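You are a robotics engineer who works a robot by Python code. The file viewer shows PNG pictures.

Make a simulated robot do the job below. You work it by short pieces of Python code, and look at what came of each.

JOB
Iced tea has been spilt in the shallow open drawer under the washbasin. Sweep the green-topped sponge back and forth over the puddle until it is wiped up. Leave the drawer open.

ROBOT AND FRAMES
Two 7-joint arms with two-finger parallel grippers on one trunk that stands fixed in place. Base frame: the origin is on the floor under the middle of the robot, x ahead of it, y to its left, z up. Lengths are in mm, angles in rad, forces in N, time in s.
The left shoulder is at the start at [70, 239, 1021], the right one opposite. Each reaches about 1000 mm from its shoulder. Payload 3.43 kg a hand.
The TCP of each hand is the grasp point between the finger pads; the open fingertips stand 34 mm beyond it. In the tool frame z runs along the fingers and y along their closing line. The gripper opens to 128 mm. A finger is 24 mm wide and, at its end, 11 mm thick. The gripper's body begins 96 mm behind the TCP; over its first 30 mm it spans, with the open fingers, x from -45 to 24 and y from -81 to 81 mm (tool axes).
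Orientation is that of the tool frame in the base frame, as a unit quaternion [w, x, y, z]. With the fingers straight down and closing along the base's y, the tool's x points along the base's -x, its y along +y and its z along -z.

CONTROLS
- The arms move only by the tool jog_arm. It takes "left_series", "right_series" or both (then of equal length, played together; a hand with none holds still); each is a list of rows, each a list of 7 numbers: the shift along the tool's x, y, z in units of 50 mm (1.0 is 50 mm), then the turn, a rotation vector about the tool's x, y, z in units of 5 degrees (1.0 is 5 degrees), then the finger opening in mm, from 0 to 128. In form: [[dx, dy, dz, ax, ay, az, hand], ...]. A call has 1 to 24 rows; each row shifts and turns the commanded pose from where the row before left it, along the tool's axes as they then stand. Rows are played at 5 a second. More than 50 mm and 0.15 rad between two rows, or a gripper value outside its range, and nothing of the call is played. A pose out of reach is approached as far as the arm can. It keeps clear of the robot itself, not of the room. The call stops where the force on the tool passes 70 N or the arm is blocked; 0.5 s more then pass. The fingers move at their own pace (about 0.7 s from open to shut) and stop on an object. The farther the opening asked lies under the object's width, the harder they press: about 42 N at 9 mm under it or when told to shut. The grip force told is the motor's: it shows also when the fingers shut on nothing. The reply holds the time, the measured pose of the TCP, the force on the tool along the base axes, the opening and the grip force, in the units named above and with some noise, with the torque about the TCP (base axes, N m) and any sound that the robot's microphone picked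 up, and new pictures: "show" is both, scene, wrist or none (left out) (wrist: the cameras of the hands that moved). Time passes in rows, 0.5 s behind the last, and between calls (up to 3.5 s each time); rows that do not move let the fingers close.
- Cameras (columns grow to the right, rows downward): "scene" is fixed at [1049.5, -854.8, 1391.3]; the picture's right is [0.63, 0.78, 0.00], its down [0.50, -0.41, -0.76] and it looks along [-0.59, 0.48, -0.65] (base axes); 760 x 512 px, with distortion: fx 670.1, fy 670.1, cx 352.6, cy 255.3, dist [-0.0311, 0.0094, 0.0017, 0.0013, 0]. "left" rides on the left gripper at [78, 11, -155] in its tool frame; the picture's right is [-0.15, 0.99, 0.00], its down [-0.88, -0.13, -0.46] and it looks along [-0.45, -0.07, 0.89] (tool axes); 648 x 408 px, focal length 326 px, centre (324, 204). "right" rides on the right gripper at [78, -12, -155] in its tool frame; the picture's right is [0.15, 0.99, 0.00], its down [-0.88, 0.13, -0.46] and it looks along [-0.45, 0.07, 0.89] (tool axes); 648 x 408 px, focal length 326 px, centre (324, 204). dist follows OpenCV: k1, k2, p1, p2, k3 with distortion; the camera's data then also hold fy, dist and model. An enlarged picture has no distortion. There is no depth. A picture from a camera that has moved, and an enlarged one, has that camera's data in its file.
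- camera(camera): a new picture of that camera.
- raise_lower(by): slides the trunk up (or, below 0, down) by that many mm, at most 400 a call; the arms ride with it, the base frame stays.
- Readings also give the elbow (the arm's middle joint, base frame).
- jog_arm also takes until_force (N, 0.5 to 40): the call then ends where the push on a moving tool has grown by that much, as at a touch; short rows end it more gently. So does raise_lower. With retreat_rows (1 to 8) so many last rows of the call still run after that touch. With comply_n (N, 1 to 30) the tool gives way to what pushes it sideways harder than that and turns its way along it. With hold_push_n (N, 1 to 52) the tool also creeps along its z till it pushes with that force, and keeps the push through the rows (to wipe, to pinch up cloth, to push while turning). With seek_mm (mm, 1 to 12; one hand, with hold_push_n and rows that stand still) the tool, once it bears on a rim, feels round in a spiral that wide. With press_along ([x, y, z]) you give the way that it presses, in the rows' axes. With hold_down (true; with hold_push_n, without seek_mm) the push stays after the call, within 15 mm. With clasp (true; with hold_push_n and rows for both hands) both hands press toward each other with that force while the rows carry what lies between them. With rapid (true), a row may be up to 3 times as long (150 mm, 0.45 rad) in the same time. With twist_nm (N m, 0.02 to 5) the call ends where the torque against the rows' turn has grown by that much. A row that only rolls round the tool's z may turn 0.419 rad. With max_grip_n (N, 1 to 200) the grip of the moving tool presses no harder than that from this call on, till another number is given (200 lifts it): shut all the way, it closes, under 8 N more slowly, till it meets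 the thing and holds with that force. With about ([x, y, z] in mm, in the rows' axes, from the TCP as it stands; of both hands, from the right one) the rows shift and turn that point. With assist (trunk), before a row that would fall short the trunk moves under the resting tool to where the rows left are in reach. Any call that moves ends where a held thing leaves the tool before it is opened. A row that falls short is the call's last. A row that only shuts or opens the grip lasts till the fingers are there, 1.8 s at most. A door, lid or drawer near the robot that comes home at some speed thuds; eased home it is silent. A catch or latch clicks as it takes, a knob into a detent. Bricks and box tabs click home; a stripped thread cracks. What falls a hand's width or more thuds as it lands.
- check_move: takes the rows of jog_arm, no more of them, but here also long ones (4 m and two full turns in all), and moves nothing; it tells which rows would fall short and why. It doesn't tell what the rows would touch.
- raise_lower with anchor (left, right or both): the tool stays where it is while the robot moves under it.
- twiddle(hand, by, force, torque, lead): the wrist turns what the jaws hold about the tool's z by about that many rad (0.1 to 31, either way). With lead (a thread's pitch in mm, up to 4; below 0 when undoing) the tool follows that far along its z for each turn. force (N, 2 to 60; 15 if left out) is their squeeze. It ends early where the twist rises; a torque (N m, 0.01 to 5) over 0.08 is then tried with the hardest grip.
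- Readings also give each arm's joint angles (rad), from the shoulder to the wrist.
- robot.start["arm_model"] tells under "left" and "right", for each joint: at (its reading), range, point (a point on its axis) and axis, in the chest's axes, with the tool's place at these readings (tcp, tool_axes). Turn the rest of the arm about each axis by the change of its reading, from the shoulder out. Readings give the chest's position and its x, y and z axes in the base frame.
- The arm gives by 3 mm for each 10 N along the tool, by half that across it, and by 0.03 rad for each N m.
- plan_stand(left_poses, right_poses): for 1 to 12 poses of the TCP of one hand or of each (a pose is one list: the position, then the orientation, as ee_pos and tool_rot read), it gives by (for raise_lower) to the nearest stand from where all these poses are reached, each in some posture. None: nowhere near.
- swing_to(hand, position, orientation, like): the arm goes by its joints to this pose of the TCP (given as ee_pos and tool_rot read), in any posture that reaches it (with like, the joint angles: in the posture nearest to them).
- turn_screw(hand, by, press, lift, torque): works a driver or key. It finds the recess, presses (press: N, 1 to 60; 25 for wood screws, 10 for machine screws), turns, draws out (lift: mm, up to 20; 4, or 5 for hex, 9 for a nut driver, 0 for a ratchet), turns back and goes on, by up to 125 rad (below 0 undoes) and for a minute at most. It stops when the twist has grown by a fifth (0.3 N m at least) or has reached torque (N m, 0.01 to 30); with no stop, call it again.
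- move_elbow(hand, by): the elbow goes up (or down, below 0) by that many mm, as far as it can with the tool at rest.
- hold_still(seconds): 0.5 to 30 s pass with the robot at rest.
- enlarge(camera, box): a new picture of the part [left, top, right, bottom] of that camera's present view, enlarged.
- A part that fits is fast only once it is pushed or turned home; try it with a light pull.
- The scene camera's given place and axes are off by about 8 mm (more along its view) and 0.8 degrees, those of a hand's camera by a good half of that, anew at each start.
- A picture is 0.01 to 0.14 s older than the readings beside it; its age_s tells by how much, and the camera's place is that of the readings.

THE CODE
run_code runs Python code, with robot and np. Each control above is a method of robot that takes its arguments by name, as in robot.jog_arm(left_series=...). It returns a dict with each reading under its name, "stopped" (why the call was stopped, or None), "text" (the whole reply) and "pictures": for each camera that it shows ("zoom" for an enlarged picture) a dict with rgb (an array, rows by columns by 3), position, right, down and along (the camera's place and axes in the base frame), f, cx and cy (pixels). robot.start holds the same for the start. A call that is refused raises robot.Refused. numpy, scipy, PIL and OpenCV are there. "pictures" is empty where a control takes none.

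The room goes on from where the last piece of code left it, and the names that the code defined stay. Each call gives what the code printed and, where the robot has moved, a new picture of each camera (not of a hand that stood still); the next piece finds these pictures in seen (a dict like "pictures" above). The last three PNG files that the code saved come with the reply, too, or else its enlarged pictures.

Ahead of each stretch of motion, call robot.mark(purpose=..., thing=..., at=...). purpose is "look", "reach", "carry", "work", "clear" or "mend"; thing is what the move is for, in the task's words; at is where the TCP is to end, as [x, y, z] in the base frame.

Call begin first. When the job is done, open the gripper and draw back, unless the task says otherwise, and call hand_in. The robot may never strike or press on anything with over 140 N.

Request:
begin()

```text
The code runs in /workdir/runs/start0.
time_s: 0.0
left_ee_pos: [706.8, -55.8, 938.2]
left_tool_rot: [0.0, 0.0, 1.0, 0.002]
left_wrist_force: [0.4, -0.8, -0.2]
left_wrist_torque: [0.01, -0.02, -0.01]
left_gripper_width: 127.8
left_grasp_force: 0.0
left_joint angles: [1.58, -0.084, -1.007, 0.93, 1.215, -2.016, 0.934]
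left_elbow: [494.9, 177.9, 1044.4]
right_ee_pos: [401.0, -450.4, 967.8]
right_tool_rot: [0.0, 0.0, 1.0, 0.0]
right_wrist_force: [0.2, -0.1, -0.5]
right_wrist_torque: [0.01, 0.06, -0.03]
right_gripper_width: 128.1
right_grasp_force: 0.0
right_joint angles: [1.749, 1.382, -1.183, 2.15, 1.929, -2.012, 0.855]
right_elbow: [176.9, -655.6, 1051.0]
trunk travel left (down, up): [-501.0, 439.0]
chest position: [3.4, -1.7, 1020.6]
chest axes: [[1.0, 0.0002, -0.0038], [-0.0002, 1.0, 0.0023], [0.0038, -0.0023, 1.0]]
at 0 s; pictures: scene, right, left
```

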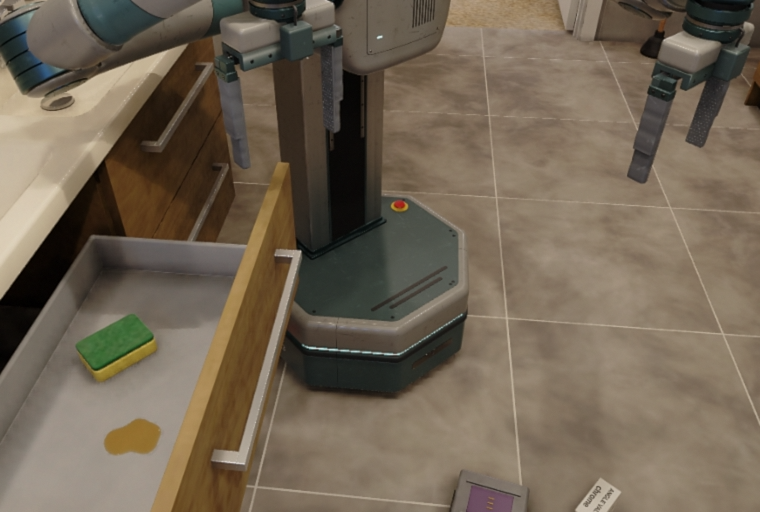

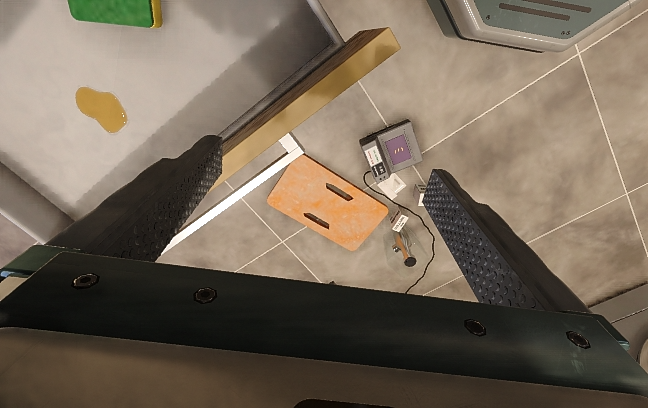

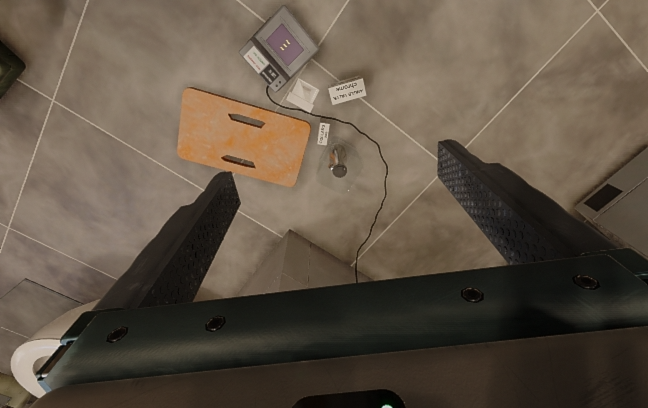

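```python
from PIL import Image
s=robot.start
for k,v in s.items():
    if k not in('pictures','text'): print(k,v)
for k,p in s['pictures'].items():
    print(k,{a:b for a,b in p.items() if a!='rgb'})
z1=robot.enlarge(camera='scene',box=[0,230,300,512])
z2=robot.enlarge(camera='right',box=[0,0,324,204])
for z in (z1,z2): print({a:b for a,b in z['pictures']['zoom'].items() if a!='rgb'}, z['pictures']['zoom']['rgb'].shape)
```

```text
stopped None
time_s 0.0
left_ee_pos [706.8, -55.8, 938.2]
left_tool_rot [0.0, 0.0, 1.0, 0.002]
left_wrist_force [0.4, -0.8, -0.2]
left_wrist_torque [0.01, -0.02, -0.01]
left_gripper_width 127.8
left_grasp_force 0.0
left_joint angles [1.58, -0.084, -1.007, 0.93, 1.215, -2.016, 0.934]
left_elbow [494.9, 177.9, 1044.4]
right_ee_pos [401.0, -450.4, 967.8]
right_tool_rot [0.0, 0.0, 1.0, 0.0]
right_wrist_force [0.2, -0.1, -0.5]
right_wrist_torque [0.01, 0.06, -0.03]
right_gripper_width 128.1
right_grasp_force 0.0
right_joint angles [1.749, 1.382, -1.183, 2.15, 1.929, -2.012, 0.855]
right_elbow [176.9, -655.6, 1051.0]
trunk travel left (down, up) [-501.0, 439.0]
chest position [3.4, -1.7, 1020.6]
chest axes [[1.0, 0.0002, -0.0038], [-0.0002, 1.0, 0.0023], [0.0038, -0.0023, 1.0]]
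arm_model {'left': {'at': [1.57935, -0.08378, -1.00688, 0.92939, 1.21492, -2.01586, 0.93375], 'range': [[-1.15192, 2.96706], [-0.40143, 2.56563], [-2.56563, 2.56563], [0.03491, 2.51327], [-2.86234, 2.86234], [-2.00713, 2.00713], [-3.00197, 3.00197]], 'point': [[66.1, 165.6, 0.2], [66.1, 241.7, 0.1], [194.1, 231.0, 1.7], [490.4, 178.4, 22.9], [575.5, 114.7, 59.8], [697.8, -51.0, 159.7], [698.1, -51.2, 104.7]], 'axis': [[0.0, -1.0, 0.0023], [-0.0124, 0.0023, 0.9999], [-0.9964, 0.0837, -0.0125], [-0.0343, -0.5345, -0.8445], [-0.5341, 0.724, -0.4366], [-0.8037, -0.595, -0.0034], [-0.0067, 0.0034, 1.0]], 'slides': [False, False, False, False, False, False, False], 'tcp': [699.4, -51.8, -76.3], 'tool_axes': [[-1.0, -0.0002, -0.0067], [-0.0002, 1.0, -0.0034], [0.0067, -0.0034, -1.0]]}, 'right': {'at': [1.74847, 1.38213, -1.18316, 2.15007, 1.92841, -2.01219, 0.85451], 'range': [[-1.15192, 2.96706], [-0.40143, 2.56563], [-2.56563, 2.56563], [0.03491, 2.51327], [-2.86234, 2.86234], [-2.00713, 2.00713], [-3.00197, 3.00197]], 'point': [[66.1, -161.0, 1.0], [66.1, -237.1, 1.2], [89.8, -363.4, 5.8], [172.1, -652.2, 34.1], [255.5, -602.2, 90.8], [390.6, -445.7, 188.8], [391.0, -445.9, 133.8]], 'axis': [[0.0, -1.0, 0.0023], [0.1805, -0.0022, -0.9836], [0.1845, -0.9822, 0.0361], [-0.5323, -0.069, 0.8437], [0.5904, 0.684, 0.4284], [0.7546, -0.6561, 0.0075], [0.0065, -0.004, -1.0]], 'slides': [False, False, False, False, False, False, False], 'tcp': [392.2, -446.6, -47.1], 'tool_axes': [[-1.0, -0.0006, -0.0065], [-0.0006, 1.0, -0.004], [0.0065, -0.004, -1.0]]}}
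scene {'position': array([1049.5, -854.8, 1391.3]), 'right': array([0.629 , 0.7774, 0.    ]), 'down': array([ 0.5033, -0.4072, -0.7621]), 'along': array([-0.5925,  0.4794, -0.6474]), 'f': 670.1, 'cx': 352.6, 'cy': 255.3, 'fy': 670.1, 'dist': array([-0.0311,  0.0094,  0.0017,  0.0013,  0.    ]), 'model': 'radial', 'age_s': 0.04}
right {'position': array([ 322.3, -461.1, 1123.5]), 'right': array([-0.1476,  0.989 ,  0.0018]), 'down': array([0.881 , 0.1307, 0.4546]), 'along': array([ 0.4494,  0.0687, -0.8907]), 'f': 325.7, 'cx': 324.0, 'cy': 204.0, 'age_s': 0.033}
left {'position': array([ 629.3,  -44.7, 1092.4]), 'right': array([1.457e-01, 9.893e-01, 5.000e-04]), 'down': array([ 0.8814, -0.1301,  0.4541]), 'along': array([ 0.4493, -0.0658, -0.8909]), 'f': 325.7, 'cx': 324.0, 'cy': 204.0, 'age_s': 0.026}
{'position': array([1049.5, -854.8, 1391.3]), 'right': array([0.629 , 0.7774, 0.    ]), 'down': array([ 0.5033, -0.4072, -0.7621]), 'along': array([-0.5925,  0.4794, -0.6474]), 'f': 1200.7, 'cx': 745.7, 'cy': 46.3, 'age_s': 0.04} (511, 760, 3)
{'position': array([ 322.3, -461.1, 1123.5]), 'right': array([-0.1476,  0.989 ,  0.0018]), 'down': array([0.881 , 0.1307, 0.4546]), 'along': array([ 0.4494,  0.0687, -0.8907]), 'f': 651.4, 'cx': 648.0, 'cy': 408.0, 'age_s': 0.033} (408, 648, 3)
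at 0 s; pictures: 002_zoom.png, 003_zoom.png
```

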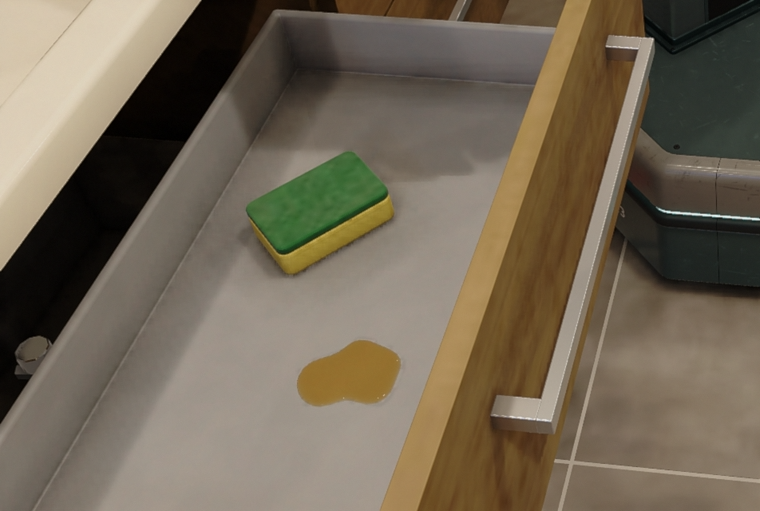

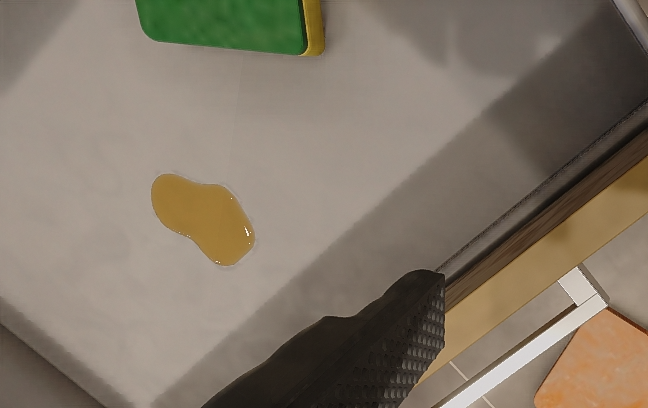

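```python
import cv2
from scipy.spatial.transform import Rotation as Rot
def ray(p,u,v):
    if 'dist' in p and p.get('dist') is not None:
        K=np.array([[p['f'],0,p['cx']],[0,p.get('fy',p['f']),p['cy']],[0,0,1.]])
        x,y=cv2.undistortPoints(np.array([[[u,v]]],float),K,np.array(p['dist']))[0,0]
    else:
        x,y=(u-p['cx'])/p['f'],(v-p['cy'])/p['f']
    d=np.array(p['along'])+x*np.array(p['right'])+y*np.array(p['down'])
    return np.array(p['position'],float),d/np.linalg.norm(d)
def tri(*rs):
    A=np.zeros((3,3));b=np.zeros(3)
    for o,d in rs:
        M=np.eye(3)-np.outer(d,d);A+=M;b+=M@o
    X=np.linalg.solve(A,b)
    return X.round(1),[round(float(np.linalg.norm(np.cross(X-o,d))),1) for o,d in rs]
def onz(p,u,v,z):
    o,d=ray(p,u,v);return (o+d*(z-o[2])/d[2]).round(1)
def proj(p,X):
    r=np.array(X,float)-p['position'];a=r@p['along']
    return np.array([p['cx']+p['f']*(r@p['right'])/a,p['cy']+p['f']*(r@p['down'])/a])
S1=z1['pictures']['zoom'];R1=z2['pictures']['zoom']
S0=s['pictures']['scene'];R0=s['pictures']['right']
print('puddle',tri(ray(S1,352,374),ray(R1,205,217)))
print('sponge corner A top',tri(ray(S1,283,254),ray(R1,145,40)))
print('sponge corner B top',tri(ray(S1,390,191),ray(R1,305,54)))
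print('handle end',tri(ray(S1,553,421),ray(R1,608,303)))
print('handle end2',tri(ray(S1,653,39),ray(R1,608,303)))
S2=robot.enlarge(camera='scene',box=[60,300,190,390])['pictures']['zoom']
S3=robot.enlarge(camera='scene',box=[70,390,200,480])['pictures']['zoom']
R2=robot.enlarge(camera='right',box=[40,0,256,136])['pictures']['zoom']
```

```text
puddle (array([ 462.8, -759.2,  638.5]), [5.8, 5.8])
sponge corner A top (array([ 351.6, -757.8,  670.7]), [6.4, 6.4])
sponge corner B top (array([ 344.6, -663.8,  670.9]), [5.7, 5.7])
handle end (array([ 511.9, -543.7,  474.7]), [77.2, 77.2])
handle end2 (array([ 437.2, -460.6,  782.1]), [5.8, 5.8])
at 0 s; pictures: 004_zoom.png, 005_zoom.png, 006_zoom.png
```

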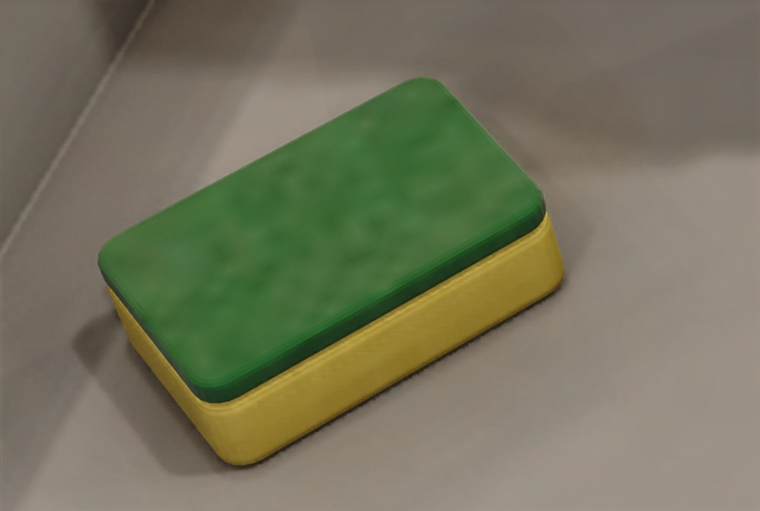

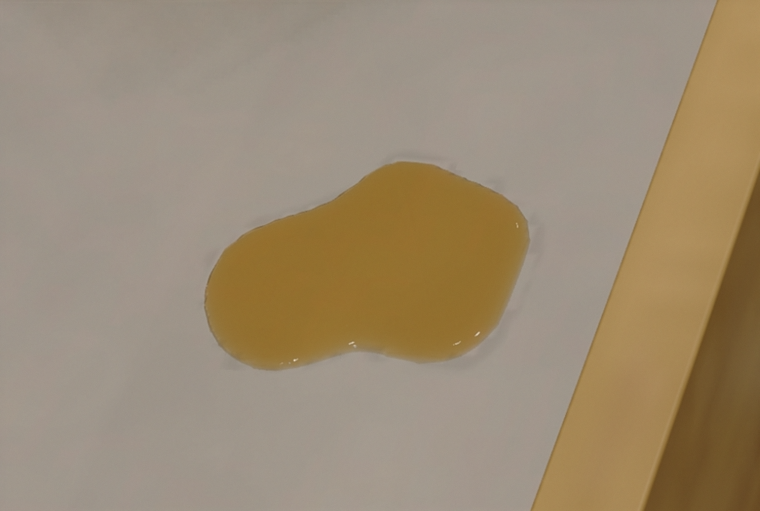

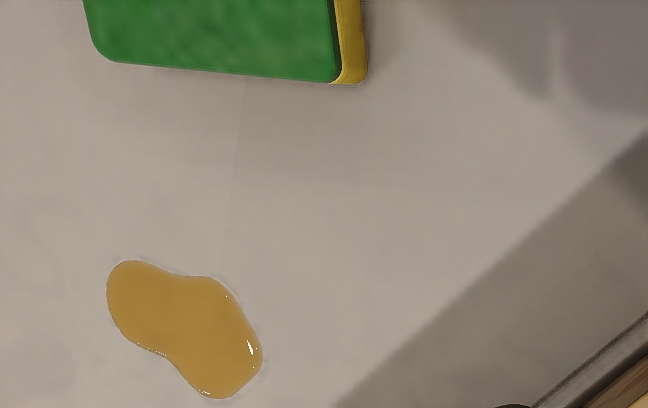

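```python
zt=671;zf=638.5
print('sponge top corners',[onz(S2,u,v,zt) for u,v in [(88,252),(427,67),(552,201),(208,398)]])
print('sponge bot',[onz(S2,u,v,zf) for u,v in [(235,473),(571,283)]])
print('from right',[onz(R2,u,v,zt) for u,v in [(97,61),(340,83),(83,0),(327,0)]])
print('puddle S',[onz(S3,u,v,zf) for u,v in [(205,300),(270,370),(440,362),(528,240),(410,161),(280,218)]])
print('puddle R',[onz(R2,u,v,zf) for u,v in [(107,290),(130,261),(215,278),(262,355),(220,399),(150,350)]])
print('floor corner',onz(S1,297,70,zf),onz(S1,533,86,zf),onz(S1,35,505,zf))
print('right floor corner',onz(R1,138,405,zf),onz(R1,0,297,zf))
for z in (700,720,740): print(z,'wall top',onz(S1,277,12,z),onz(S1,553,30,z),onz(S1,0,425,z))
print('front top corner',tri(ray(S0,289,163),ray(R0,389,27)),tri(ray(S0,278,163),ray(R0,361,31)))
for z in (800,820,840): print(z,'front top',onz(S0,278,163,z),onz(S0,152,511,z),onz(S0,289,163,z),onz(S0,170,511,z))
for z in (830,860,890): print(z,'counter edge',onz(S0,0,272,z),onz(S0,170,50,z), onz(S0,0,298,z),onz(S0,185,48,z))
Image.fromarray(S0['rgb']).resize((1520,1024),Image.LANCZOS).save('a.png')
Image.fromarray(R0['rgb']).resize((1296,816),Image.LANCZOS).save('b.png')
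```

```text
sponge top corners [array([ 291.1, -759.4,  671. ]), array([ 283.5, -663.5,  671. ]), array([ 349.3, -659.5,  671. ]), array([ 356.3, -754.7,  671. ])]
sponge bot [array([ 352.6, -754.6,  638.5]), array([ 347.8, -660.1,  638.5])]
from right [array([ 348.6, -764.1,  671. ]), array([ 342.1, -668. ,  671. ]), array([ 327.6, -765.4,  671. ]), array([ 313.4, -670.5,  671. ])]
puddle S [array([ 450.3, -789.9,  638.5]), array([ 477.5, -785.9,  638.5]), array([ 500. , -754.7,  638.5]), array([ 482.6, -723.9,  638.5]), array([ 444.2, -735.7,  638.5]), array([ 439.9, -766.9,  638.5])]
puddle R [array([ 448.7, -800.2,  638.5]), array([ 433.5, -786.9,  638.5]), array([ 435.5, -748.5,  638.5]), array([ 469.4, -731. ,  638.5]), array([ 495. , -754.5,  638.5]), array([ 475. , -784.9,  638.5])]
floor corner [ 120.4 -649.3  638.5] [ 280.3 -487.4  638.5] [ 429.9 -964.1  638.5]
right floor corner [ 626.5 -844.1  638.5] [ 545.4 -929.8  638.5]
700 wall top [ 107.6 -647.5  700. ] [ 289.6 -464.   700. ] [ 407.5 -957.5  700. ]
720 wall top [ 134.9 -653.5  720. ] [ 311.6 -475.3  720. ] [ 426.1 -954.5  720. ]
740 wall top [ 162.1 -659.5  740. ] [ 333.6 -486.6  740. ] [ 444.7 -951.5  740. ]
front top corner (array([ 314. , -400.5,  841.9]), [13.7, 13.7]) (array([ 320.2, -423.1,  855. ]), [13.1, 13.1])
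800 front top [ 251.1 -365.3  800. ] [ 678.8 -799.   800. ] [ 262.4 -351.3  800. ] [ 689.5 -785.6  800. ]
820 front top [ 278.1 -381.8  820. ] [ 691.4 -800.9  820. ] [ 289.  -368.4  820. ] [ 701.7 -788.   820. ]
840 front top [ 305.1 -398.4  840. ] [ 703.9 -802.7  840. ] [ 315.6 -385.4  840. ] [ 713.8 -790.3  840. ]
830 counter edge [ 279.1 -807.5  830. ] [-204.4 -321.3  830. ] [ 328.  -822.4  830. ] [-193.7 -292.8  830. ]
860 counter edge [ 320.2 -810.   860. ] [-137.4 -349.8  860. ] [ 366.6 -824.1  860. ] [-127.2 -322.8  860. ]
890 counter edge [ 361.4 -812.6  890. ] [ -70.4 -378.3  890. ] [ 405.1 -825.8  890. ] [ -60.8 -352.8  890. ]
at 0 s; pictures: a.png, b.png
```

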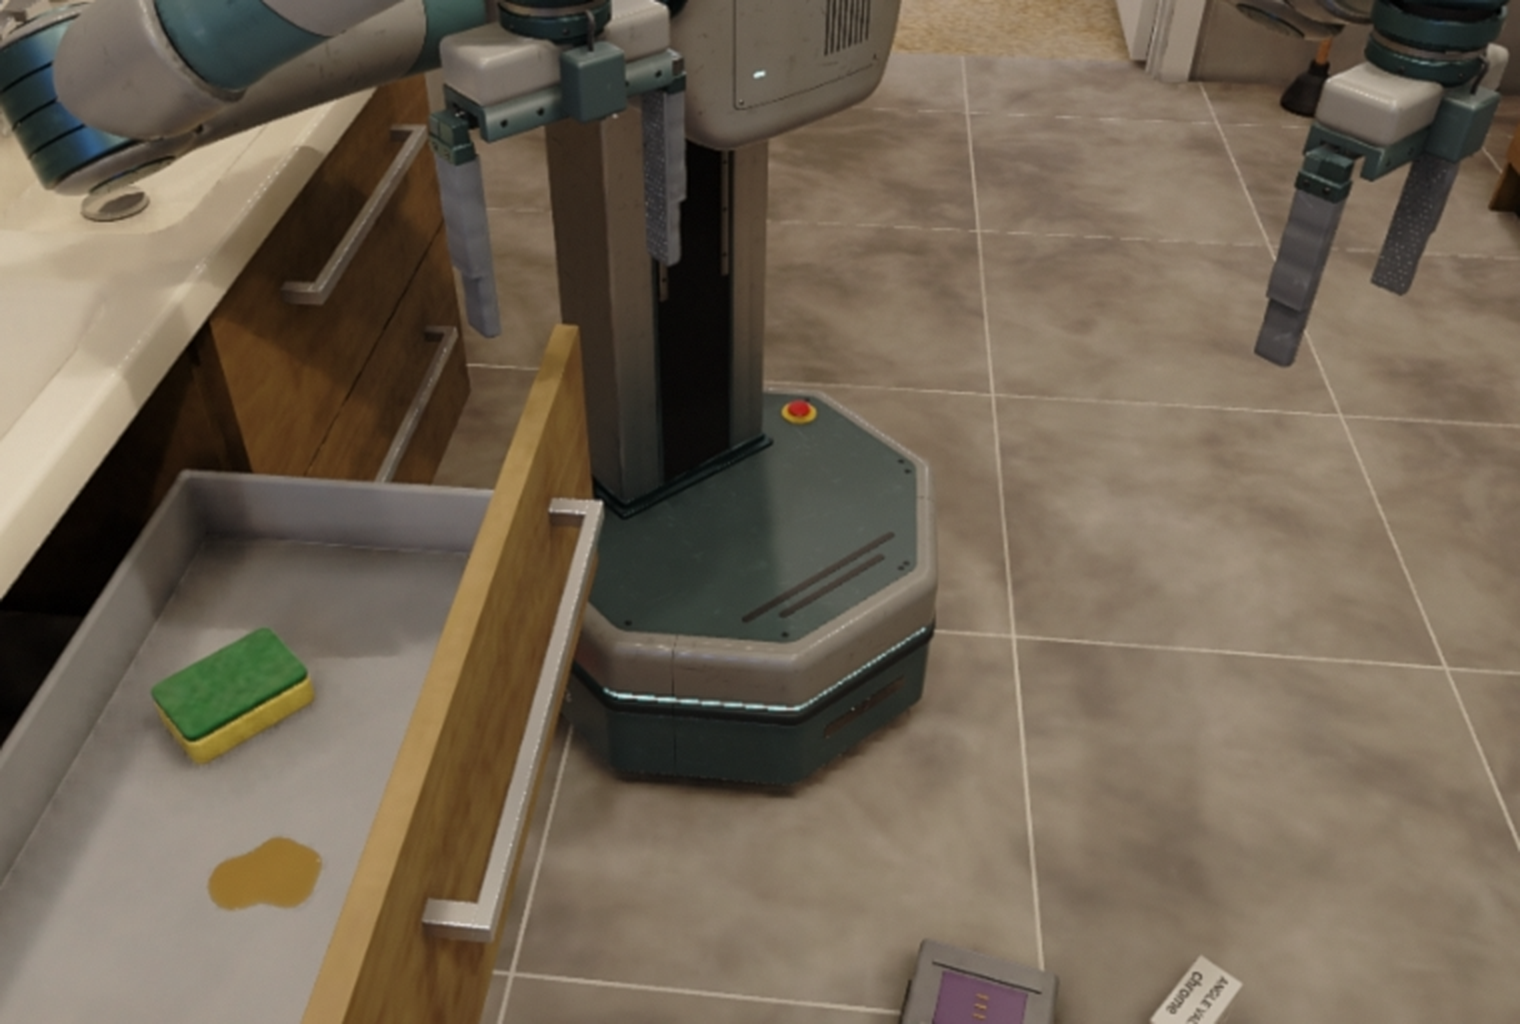

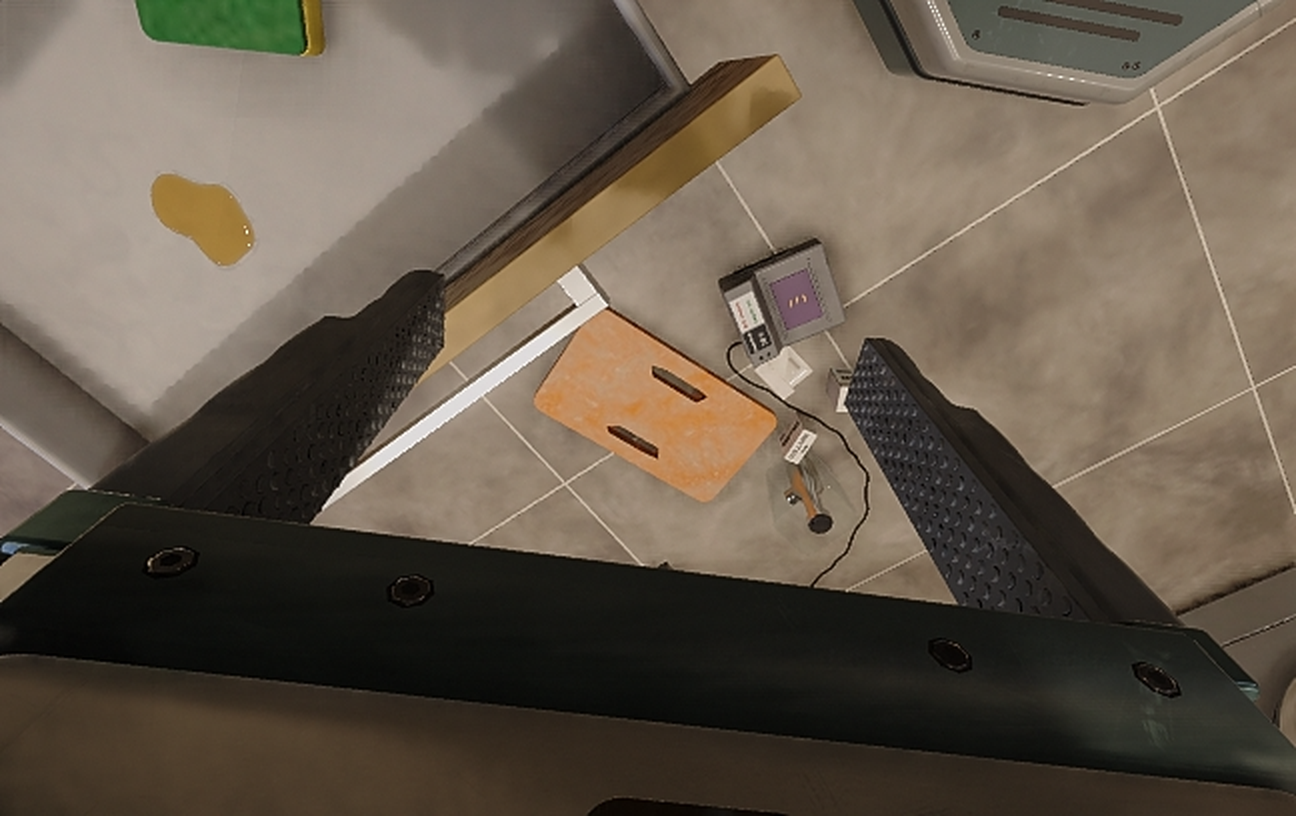

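```python
print('front top corner',tri(ray(S0,278,163),ray(R0,389,27)),tri(ray(S0,289,163),ray(R0,400.5,47)))
G1=robot.enlarge(camera='scene',box=[560,0,760,200])['pictures']['zoom']
G2=robot.enlarge(camera='scene',box=[180,0,400,180])['pictures']['zoom']
C1=robot.enlarge(camera='scene',box=[0,30,300,330])['pictures']['zoom']
```

```text
front top corner (array([ 310.4, -408.2,  845.1]), [5.7, 5.7]) (array([ 322.2, -396.2,  845.7]), [5.7, 5.7])
at 0 s; pictures: 007_zoom.png, 008_zoom.png, 009_zoom.png
```

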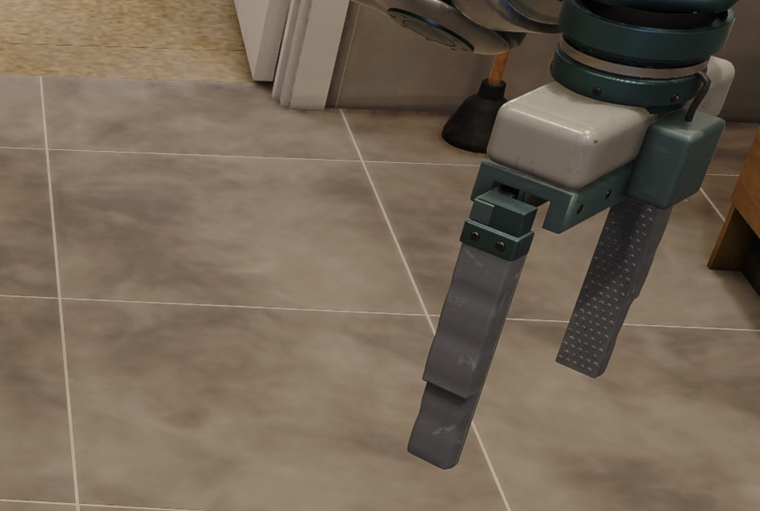

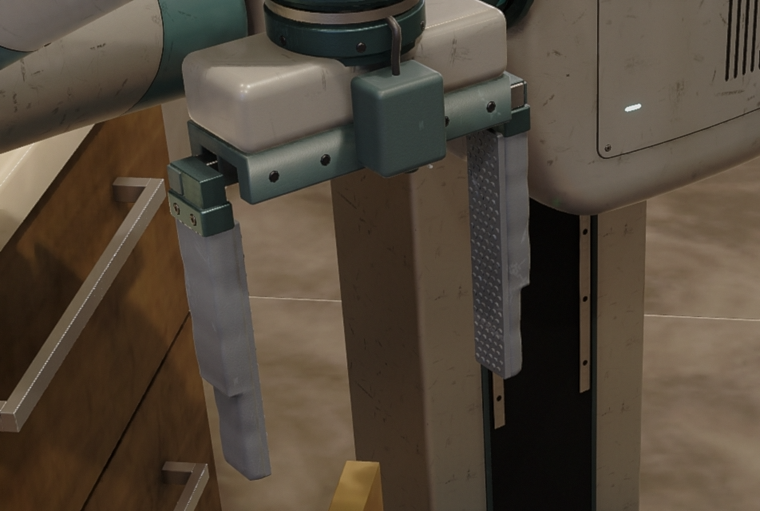

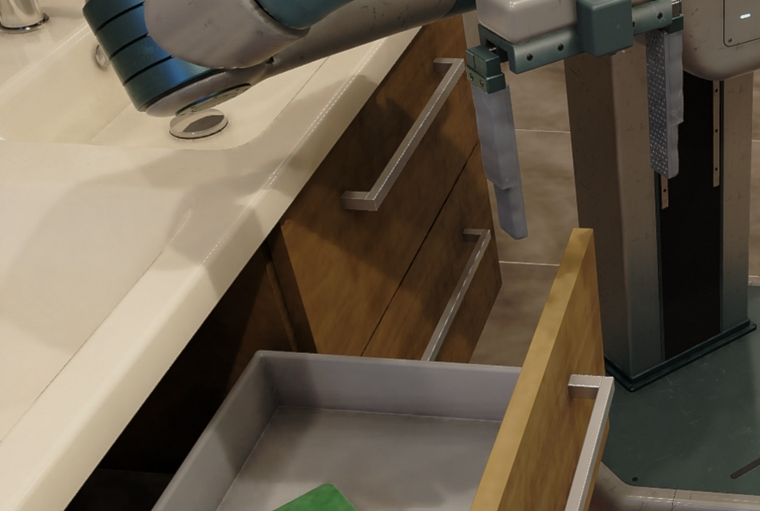

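```python
def Rq(q): return Rot.from_quat([q[1],q[2],q[3],q[0]]).as_matrix()
def qR(R):
    q=Rot.from_matrix(R).as_quat();return [q[3],q[0],q[1],q[2]]
import itertools
def drawbox(im,p,P,R,lo,hi,col):
    c=[np.array(t) for t in itertools.product(*zip(lo,hi))]
    for a in c:
        for b in c:
            if (a!=b).sum()==1:
                cv2.line(im,tuple(int(t) for t in proj(p,P+R@a)),tuple(int(t) for t in proj(p,P+R@b)),col,1)
def drawcirc(im,p,P,R,r,z,col):
    pts=np.array([proj(p,P+R@np.array([r*np.cos(t),r*np.sin(t),z])) for t in np.linspace(0,6.283,40)]).astype(np.int32)
    cv2.polylines(im,[pts],True,col,1)
for G,h,fn in ((G1,'left','a.png'),(G2,'right','b.png')):
    im=G['rgb'].copy();P=np.array(s[h+'_ee_pos']);R=Rq(s[h+'_tool_rot'])
    drawbox(im,G,P,R,(-12,64,-96),(12,75,34),(255,0,0));drawbox(im,G,P,R,(-12,-75,-96),(12,-64,34),(255,0,0))
    drawbox(im,G,P,R,(-24,-68,-145),(24,68,-96),(0,255,0))
    drawcirc(im,G,P,R,38,-150,(255,255,0));drawcirc(im,G,P,R,38,-180,(255,255,0))
    cv2.circle(im,tuple(int(t) for t in proj(G,P+R@np.array([78,0,-155]))),5,(255,0,255),2)
    Image.fromarray(im).save(fn)
U=np.array([0.701,-0.713,0]);W=np.array([0.713,0.701,0])
def uw(X): return (round(float(np.dot(X,U)),1),round(float(np.dot(X,W)),1),round(float(X[2]),1))
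print('counter lower edge',[uw(onz(C1,u,v,849)) for u,v in [(62,511),(266,240),(418,32)]])
print('counter top edge',[[uw(onz(C1,u,v,z)) for u,v in [(20,500),(210,260)]] for z in (870,880,890)])
print('front',[uw(onz(S0,u,v,845)) for u,v in [(278,163),(152,511)]])
print('back floor',[uw(onz(S1,u,v,zf)) for u,v in [(297,70),(35,505),(533,86)]])
print('puddle',[uw(onz(S3,u,v,zf)) for u,v in [(205,300),(270,370),(440,362),(528,240),(410,161),(280,218)]])
print('far side',uw(onz(R1,148,408,zf)),uw(onz(R1,0,323,zf)),uw(onz(R0,74,221,zf)))
```

```text
counter lower edge [(885.7, -324.9, 849.0), (559.5, -323.0, 849.0), (111.4, -325.6, 849.0)]
counter top edge [[(897.5, -338.3, 870.0), (623.9, -338.3, 870.0)], [(906.1, -329.0, 880.0), (637.7, -328.9, 880.0)], [(914.7, -319.6, 890.0), (651.5, -319.6, 890.0)]]
front [(505.6, -59.8, 845.0), (1068.3, -59.0, 845.0)]
back floor [(547.4, -369.3, 638.5), (988.8, -369.3, 638.5), (544.0, -141.8, 638.5)]
puddle [(878.9, -232.7, 638.5), (895.1, -210.5, 638.5), (888.6, -172.5, 638.5), (854.4, -163.4, 638.5), (835.9, -199.0, 638.5), (855.2, -223.9, 638.5)]
far side (1036.8, -138.5, 638.5) (1065.3, -251.6, 638.5) (1065.3, -118.7, 638.5)
at 0 s; pictures: a.png, b.png
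```

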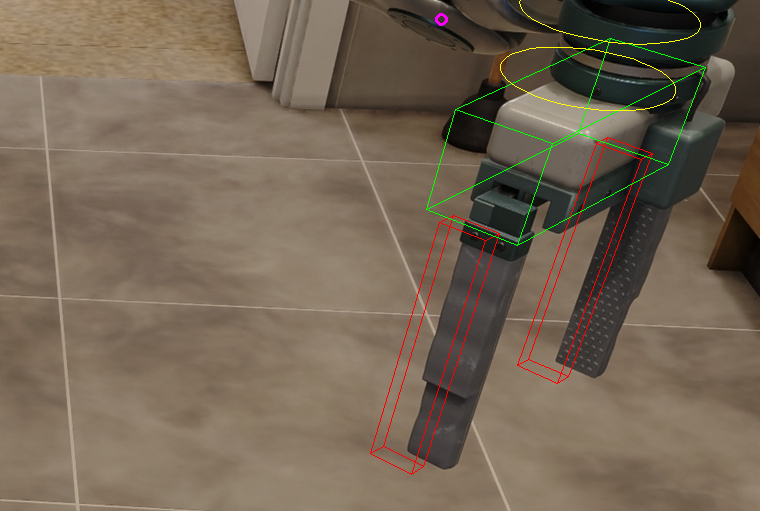

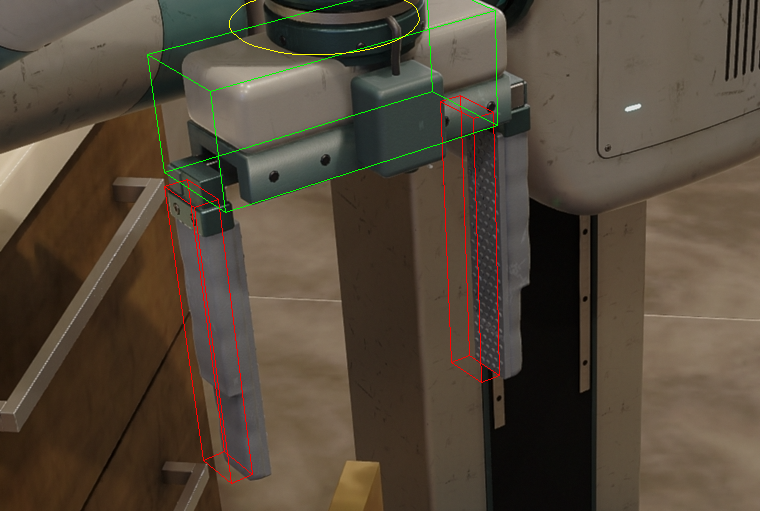

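```python
from scipy.optimize import least_squares
def adj(p,d):
    q=dict(p);Rm=Rot.from_rotvec(d[3:6]).as_matrix()
    q['position']=np.array(p['position'])+d[:3]
    for k in('right','down','along'): q[k]=Rm@np.array(p[k])
    return q
PL,RL=np.array(s['left_ee_pos']),Rq(s['left_tool_rot']);PR,RR=np.array(s['right_ee_pos']),Rq(s['right_tool_rot'])
known=[(G1,PL+RL@[0,-75,34],(427,461)),(G1,PL+RL@[0,64,34],(576,370)),(G2,PR+RR@[0,-75,34],(238,469)),(G2,PR+RR@[0,64,34],(491,370))]
pairs=[((S0,278,163),(R0,389,27)),((S0,289,163),(R0,400.5,47)),((S1,653,39),(R1,608,303)),((S2,208,398),(R2,97,61)),((S2,552,201),(R2,340,83)),((S1,352,374),(R1,205,217))]
def res(x):
    r=list(x[:3]/6)+list(x[3:6]/0.010)+list(x[6:9]/3)+list(x[9:12]/0.005)
    for G,X,uv in known: r+=list((proj(adj(G,x[:6]),X)-uv)/4)
    for a,b in pairs:
        o1,d1=ray(adj(a[0],x[:6]),*a[1:]);o2,d2=ray(adj(b[0],x[6:]),*b[1:]);n=np.cross(d1,d2);r.append((o1-o2)@n/np.linalg.norm(n)/1.5)
    return np.array(r)
sol=least_squares(res,np.zeros(12),x_scale=[1,1,1,.002,.002,.002]*2);dS,dR=sol.x[:6],sol.x[6:]
print(sol.x.round(4),sol.fun.round(1))
for a,b in pairs:
    X=tri(ray(adj(a[0],dS),*a[1:]),ray(adj(b[0],dR),*b[1:]));print(X,uw(X[0]))
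def toolR(yaw,tilt):
    # yaw: direction of the tool's x on the floor; the hand leans toward it by tilt
    h=np.array([np.cos(yaw),np.sin(yaw),0]);z=-(np.cos(tilt)*np.array([0,0,1.])+np.sin(tilt)*h)
    x=np.cos(tilt)*h-np.sin(tilt)*np.array([0,0,1.]);return np.c_[x,np.cross(z,x),z]
def rows_from(P,R,poses):
    out=[]
    for p,r,g in poses:
        out.append([float(t) for t in list(R.T@(np.array(p)-P)/50)+list(Rot.from_matrix(R.T@r).as_rotvec()/np.radians(5))+[g]]);P,R=np.array(p,float),r
    return out
def slerp(A,B,t): return A@Rot.from_rotvec(t*Rot.from_matrix(A.T@B).as_rotvec()).as_matrix()
def bez(pts,t):
    pts=[np.array(p,float) for p in pts]
    while len(pts)>1: pts=[(1-t)*a+t*b for a,b in zip(pts,pts[1:])]
    return pts[0]
Rg=toolR(np.radians(94.2),np.radians(18))
pre=np.array([318,-655,790.])
N=16
poses=[(bez([PR,[350,-580,985],[322,-630,950],pre],t),slerp(RR,Rg,min(1,t/0.8)),128-32*t) for t in np.arange(1,N+1)/N]
rows=rows_from(PR,RR,poses)
c=robot.check_move(right_series=rows);print(c)
```

```text
[-7.7861e+00  3.1482e+00 -5.2711e+00 -7.1000e-03  4.4000e-03  7.7000e-03
 -1.4650e-01 -6.9350e-01 -6.0270e-01  6.0000e-04  0.0000e+00  2.0000e-03] [-1.3  0.5 -0.9 -0.7  0.4  0.8 -0.  -0.2 -0.2  0.1  0.   0.4 -0.5 -0.1
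 -0.5 -0.1  0.6  0.3  0.1 -0.1  0.2  0.1 -0.1 -0.2  0.6 -0.5]
(array([ 307.7, -414.4,  846.8]), [0.2, 0.2]) (511.2, -71.1, 846.8)
(array([ 319.5, -402.7,  847.9]), [0.1, 0.1]) (511.1, -54.5, 847.9)
(array([ 433.3, -465.9,  784.5]), [0.1, 0.1]) (635.9, -17.7, 784.5)
(array([ 348.9, -762.7,  672.7]), [0.2, 0.2]) (788.4, -285.9, 672.7)
(array([ 342. , -667.8,  672.4]), [0.4, 0.4]) (715.9, -224.3, 672.4)
(array([ 459.9, -762.7,  640.9]), [0.4, 0.4]) (866.2, -206.7, 640.9)
{'stopped': None, 'text': 'right hand would fall short: row 4, 5, 6, 7, 8, 9, 10 (row 4: joint 1, 6 at its end (1 is at the shoulder); short by 10.0 mm and 0.052 rad; another posture of the arm reaches the last pose; with assist the robot looks for a place from which the rows are in reach)', 'right hand would fall short': 'row 4, 5, 6, 7, 8, 9, 10 (row 4: joint 1, 6 at its end (1 is at the shoulder); short by 10.0 mm and 0.052 rad; another posture of the arm reaches the last pose; with assist the robot looks for a place from which the rows are in reach)', 'pictures': {}}
at 0 s; pictures: scene
```

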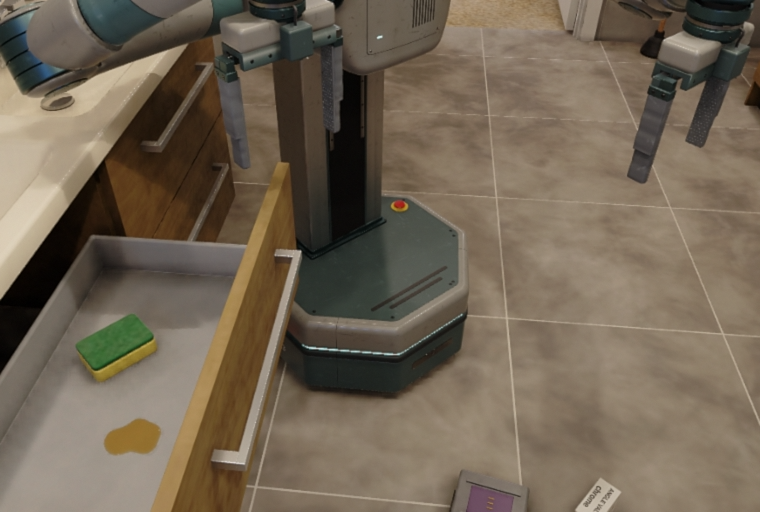

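```python
M=s['arm_model']['right'];q0=np.array(M['at']);rng=np.array(M['range'])
CP=np.array(s['chest position']);CA=np.array(s['chest axes']).T
def fk(q,dz=0,CP=CP):
    R=np.eye(3);t=np.zeros(3);pts=[]
    for i in range(7):
        a=np.array(M['axis'][i]);a=a/np.linalg.norm(a);p=np.array(M['point'][i])
        pts.append(R@p+t)
        Ri=Rot.from_rotvec(a*(q[i]-q0[i])).as_matrix()
        t=R@(p-Ri@p)+t;R=R@Ri
    off=CP+[0,0,dz]
    return CA@(R@np.array(M['tcp'])+t)+off,CA@R@np.array(M['tool_axes']).T,np.array([CA@p+off for p in pts])
print(fk(q0))
def ik(P,R,qi,dz=0,ez=None):
    def f(q):
        p,r,pts=fk(q,dz)
        o=list(p-P)+list(300*Rot.from_matrix(r.T@R).as_rotvec())+list(2*(q-qi))
        if ez is not None:o.append(0.3*(pts[3][2]-ez))
        return o
    so=least_squares(f,np.clip(qi,rng[:,0]+1e-4,rng[:,1]-1e-4),bounds=(rng[:,0],rng[:,1]))
    return so.x,np.linalg.norm(so.fun[:6])
q=q0.copy()
for p,r,g in poses+[(np.array([313,-710,682.]),Rg,0),(np.array([460,-757,682.]),Rg,0),(np.array([510,-807,682.]),Rg,0)]:
    q,e=ik(p,r,q);pts=fk(q)[2];print(p.round(),q.round(2),round(e,1),'elb',uw(pts[3]),'wr',uw(pts[5]))
for dz in (0,100,200):
  for ez in (950,1000,1050,1100):
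    q1,e=ik(np.array([313,-710,682.]),Rg,q,dz,ez+dz/2);print(dz,q1.round(2),round(e,1),uw(fk(q1,dz)[2][3]))
print(robot.plan_stand(right_poses=[list(map(float,list(p)+qR(r))) for p,r,g in poses[1::2]]+[[313,-710,682]+qR(Rg),[510,-807,682]+qR(Rg)]))
```

```text
(array([ 395.51034, -448.11323,  970.98246]), array([[-1.00002458e+00, -8.15200000e-04,  2.70080000e-03],
       [-7.85050000e-04,  1.00000908e+00, -1.69870000e-03],
       [-2.70138000e-03, -1.69772000e-03, -1.00003390e+00]]), array([[  69.536  , -162.68908, 1020.97852],
       [  69.55198, -238.78954, 1021.00349],
       [  93.29472, -365.09538, 1025.22294],
       [ 175.76002, -653.94401, 1052.54596],
       [ 259.36548, -604.05774, 1109.04404],
       [ 394.80658, -447.75612, 1206.89061],
       [ 394.99762, -447.82954, 1151.88863]]))
[ 392. -474.  970.] [ 1.85  1.44 -1.3   2.13  1.89 -2.01  0.89] 0.0 elb (576.9, -353.3, 1053.9) wr (606.0, -52.8, 1206.2)
[ 383. -495.  972.] [ 2.04  1.48 -1.49  2.13  1.86 -2.01  0.94] 0.1 elb (563.8, -371.8, 1054.9) wr (609.0, -73.4, 1207.2)
[ 375. -515.  971.] [ 2.47  1.52 -1.92  2.13  1.83 -2.01  0.99] 0.2 elb (551.7, -387.6, 1054.4) wr (611.2, -91.6, 1206.5)
[ 367. -534.  970.] [ 2.97  1.54 -2.43  2.13  1.79 -2.01  1.06] 6.8 elb (545.3, -395.5, 1052.7) wr (614.9, -101.0, 1203.4)
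[ 360. -550.  966.] [ 2.97  1.54 -2.44  2.12  1.75 -2.01  1.15] 20.7 elb (545.4, -395.7, 1049.8) wr (621.1, -101.2, 1197.6)
[ 353. -565.  961.] [ 2.97  1.55 -2.47  2.11  1.7  -2.01  1.24] 32.9 elb (545.4, -396.0, 1046.3) wr (627.6, -101.3, 1190.1)
[ 347. -579.  954.] [ 2.97  1.56 -2.49  2.1   1.65 -2.01  1.33] 43.2 elb (545.4, -396.3, 1042.2) wr (634.1, -101.1, 1181.0)
[ 342. -592.  945.] [ 2.97  1.57 -2.52  2.09  1.6  -2.01  1.42] 51.9 elb (545.4, -396.7, 1037.3) wr (640.6, -100.7, 1170.0)
[ 337. -603.  934.] [ 1.76  1.72 -1.29  2.16  1.57 -2.01  1.43] 0.2 elb (500.7, -442.2, 1023.8) wr (618.1, -157.8, 1163.8)
[ 333. -613.  921.] [ 1.74  1.75 -1.31  2.17  1.53 -1.98  1.53] 0.0 elb (492.9, -448.8, 1021.8) wr (619.4, -162.5, 1149.4)
[ 329. -623.  906.] [ 1.72  1.77 -1.35  2.18  1.48 -1.95  1.62] 0.0 elb (485.7, -454.6, 1020.2) wr (621.0, -165.8, 1132.5)
[ 325. -631.  888.] [ 1.7   1.79 -1.39  2.19  1.43 -1.91  1.73] 0.0 elb (479.7, -459.3, 1019.1) wr (622.9, -167.8, 1113.2)
[ 323. -638.  867.] [ 1.68  1.8  -1.43  2.19  1.38 -1.87  1.82] 0.0 elb (474.3, -463.3, 1018.3) wr (625.5, -169.9, 1091.7)
[ 321. -644.  844.] [ 1.65  1.83 -1.49  2.19  1.34 -1.8   1.81] 0.0 elb (467.1, -468.6, 1017.5) wr (628.5, -176.0, 1068.6)
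[ 319. -650.  819.] [ 1.63  1.84 -1.55  2.19  1.3  -1.72  1.81] 0.0 elb (461.7, -472.3, 1017.1) wr (631.4, -181.1, 1042.9)
[ 318. -655.  790.] [ 1.6   1.85 -1.61  2.18  1.25 -1.64  1.82] 0.0 elb (458.8, -474.3, 1017.1) wr (634.3, -185.3, 1014.4)
[ 313. -710.  682.] [ 1.51  1.83 -1.86  1.99  1.12 -1.3   1.77] 0.0 elb (463.4, -471.1, 1016.9) wr (670.0, -227.4, 906.4)
[ 460. -757.  682.] [ 1.52  1.49 -1.83  1.53  1.25 -1.26  1.64] 0.0 elb (566.5, -370.2, 1009.3) wr (806.5, -155.5, 906.4)
[ 510. -807.  682.] [ 1.5   1.35 -1.82  1.21  1.35 -1.21  1.44] 0.0 elb (598.2, -319.1, 1003.8) wr (877.2, -154.9, 906.3)
0 [ 2.04  1.91 -2.21  1.99  1.04 -1.49  1.67] 0.0 (445.3, -476.1, 950.3)
0 [ 1.67  1.85 -1.97  1.99  1.1  -1.35  1.74] 0.0 (458.5, -473.9, 1000.1)
0 [ 1.16  1.82 -1.6   1.99  1.15 -1.2   1.82] 0.0 (473.8, -462.5, 1049.7)
0 [ 0.6   1.84 -1.19  1.99  1.19 -1.03  1.9 ] 0.1 (491.8, -440.4, 1099.3)
100 [ 2.2   1.92 -2.57  1.89  0.92 -1.29  1.71] 8.7 (446.8, -468.1, 1021.1)
100 [ 2.1   1.83 -2.57  1.87  0.95 -1.21  1.79] 0.0 (470.2, -459.1, 1050.3)
100 [ 1.59  1.72 -2.22  1.87  1.   -1.05  1.91] 0.0 (497.6, -444.2, 1100.3)
100 [ 0.38  1.7  -1.17  1.87  1.03 -0.89  2.03] 0.2 (526.9, -416.2, 1147.9)
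200 [-0.55  1.13  0.12  1.69  0.77 -1.19  1.69] 0.1 (448.6, -438.3, 1050.2)
200 [-0.57  1.29 -0.05  1.69  0.83 -1.05  1.84] 0.2 (484.9, -433.0, 1100.4)
200 [-0.3   1.46 -0.52  1.69  0.89 -0.88  2.02] 0.5 (527.3, -409.1, 1152.5)
200 [ 1.56  1.47 -2.57  1.69  0.9  -0.71  2.21] 0.2 (563.7, -372.8, 1192.7)
{'stopped': None, 'text': 'by: 0.0', 'by': 0.0, 'pictures': {}}
at 0 s; pictures: scene
```

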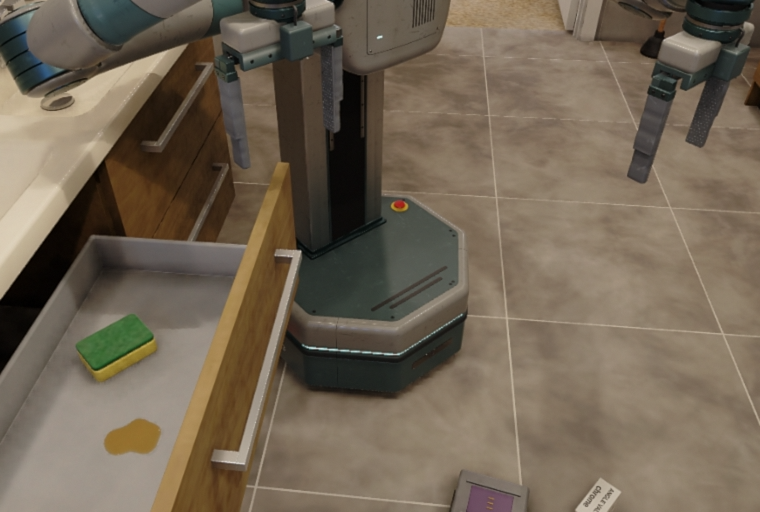

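```python
S1c,S2c,S3c,C1c,S0c=[adj(p,dS) for p in (S1,S2,S3,C1,S0)]
zf=640.5;zt=672.5
cs=np.array([onz(S2c,u,v,zt) for u,v in [(88,252),(427,67),(552,201),(208,398)]]);print(cs,cs.mean(0),uw(cs.mean(0)))
print('counter',[uw(onz(C1c,u,v,851)) for u,v in [(62,511),(266,240),(418,32)]])
print('tap base',uw(onz(C1c,20,25,885)),'drain',uw(onz(C1c,198,124,790)))
print('left elbow px',proj(adj(G1,dS),s['left_elbow']),'right elbow px',proj(C1c,s['right_elbow']))
WC,WF=-334,-71
def handpts(g):
    b=[(x,y,z) for x in(-24,24) for y in(-68,68) for z in(-96,-120,-145)]+[(-45,y,z) for y in(-16,16) for z in(-96,-140)]
    b+=[(x,sg*(g/2+17),z) for x in(-12,12) for sg in(-1,1) for z in(-110,-60,0,34)]
    b+=[(r*np.cos(t),r*np.sin(t),z) for t in np.arange(0,6.28,.5) for r,z in((38,-160),(40,-185),(55,-210),(60,-236))]
    b+=[(78+a,-12+c,-155+d) for a in(-15,15) for c in(-20,20) for d in(-20,10)]
    return np.array(b,float)
def clear(P,R,g):
    X=handpts(g)@R.T+P;w=X@W;z=X[:,2]
    dc=np.hypot(np.maximum(w-WC,0),np.maximum(np.maximum(z-887,848-z),0))
    df=np.hypot(np.maximum(np.maximum(WF-w,w+54),0),np.maximum(z-848,0))
    return round(dc.min()),round(df.min())
def sm(t): t=np.clip(t,0,1);return t*t*(3-2*t)
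yawg=np.radians(94.2);tiltg=np.radians(18)
pre=np.array([318,-662,785.])
N=16
poses=[(bez([PR,[372,-570,945],[332,-640,925],pre],t),toolR(np.pi+(yawg-np.pi)*min(1,t/0.85),tiltg*sm((t-0.35)/0.65)),128-34*t) for t in np.arange(1,N+1)/N]
q=q0.copy()
for p,r,g in poses:
    q,e=ik(p,r,q);pts=fk(q)[2];print(p.round(),q.round(2),round(e,1),'elb',uw(pts[3]),clear(p,r,g))
print(clear(np.array([313,-710,683.]),Rg,94),clear(np.array([460,-757,683.]),Rg,64))
rows=rows_from(PR,RR,poses)
print(np.linalg.norm(np.array(rows)[:,3:6],axis=1).max()*np.radians(5))
print(robot.check_move(right_series=rows)['text'])
```

```text
[[ 283.8 -767.6  672.5]
 [ 276.2 -672.6  672.5]
 [ 341.8 -668.2  672.5]
 [ 348.9 -762.5  672.5]] [ 312.675 -717.725  672.5  ] (730.9, -280.2, 672.5)
counter [(886.4, -332.3, 851.0), (563.7, -332.3, 851.0), (121.6, -337.6, 851.0)]
tap base (225.6, -755.2, 885.0) drain (255.1, -562.3, 790.0)
left elbow px [476.8404841  -58.11877406] right elbow px [178.75019845  30.50041296]
[ 395. -472.  964.] [ 1.74  1.43 -1.2   2.12  1.89 -2.01  0.88] 0.0 elb (579.9, -349.4, 1047.9) (220, 88)
[ 390. -493.  959.] [ 1.74  1.47 -1.21  2.1   1.87 -2.01  0.92] 0.0 elb (569.5, -365.2, 1044.1) (197, 90)
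[ 384. -512.  954.] [ 1.73  1.52 -1.22  2.08  1.85 -2.01  0.96] 0.0 elb (559.3, -379.3, 1040.7) (177, 79)
[ 378. -531.  949.] [ 1.72  1.55 -1.23  2.06  1.82 -2.    1.01] 0.0 elb (549.3, -392.1, 1037.5) (158, 70)
[ 372. -548.  943.] [ 1.71  1.59 -1.24  2.05  1.8  -1.99  1.06] 0.0 elb (539.5, -403.6, 1034.8) (140, 62)
[ 366. -564.  937.] [ 1.7   1.62 -1.25  2.03  1.78 -1.98  1.11] 0.0 elb (529.8, -414.2, 1032.3) (125, 55)
[ 360. -579.  929.] [ 1.69  1.66 -1.26  2.03  1.75 -1.96  1.17] 0.0 elb (519.2, -425.0, 1030.0) (111, 47)
[ 354. -593.  920.] [ 1.68  1.7  -1.27  2.04  1.71 -1.93  1.24] 0.0 elb (508.1, -435.5, 1027.9) (97, 42)
[ 348. -605.  910.] [ 1.67  1.73 -1.29  2.05  1.66 -1.9   1.31] 0.0 elb (497.1, -445.2, 1026.1) (85, 43)
[ 343. -617.  898.] [ 1.66  1.76 -1.31  2.07  1.6  -1.86  1.4 ] 0.0 elb (487.0, -453.6, 1024.7) (74, 50)
[ 338. -627.  885.] [ 1.64  1.79 -1.34  2.1   1.54 -1.83  1.49] 0.0 elb (478.5, -460.2, 1023.9) (65, 62)
[ 333. -636.  869.] [ 1.62  1.81 -1.37  2.12  1.48 -1.8   1.6 ] 0.0 elb (472.3, -464.8, 1023.7) (57, 75)
[ 328. -645.  852.] [ 1.6   1.82 -1.41  2.14  1.41 -1.77  1.71] 0.0 elb (468.8, -467.3, 1023.9) (55, 86)
[ 324. -651.  832.] [ 1.57  1.83 -1.46  2.15  1.35 -1.73  1.79] 0.0 elb (465.8, -469.5, 1024.2) (52, 94)
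[ 321. -657.  810.] [ 1.55  1.84 -1.51  2.16  1.3  -1.67  1.8 ] 0.0 elb (460.8, -472.9, 1024.6) (57, 89)
[ 318. -662.  785.] [ 1.53  1.85 -1.57  2.16  1.25 -1.6   1.81] 0.0 elb (457.7, -475.0, 1024.8) (49, 83)
(29, 105) (96, 33)
0.11894954900737324
every row is in reach
at 0 s; pictures: scene
```

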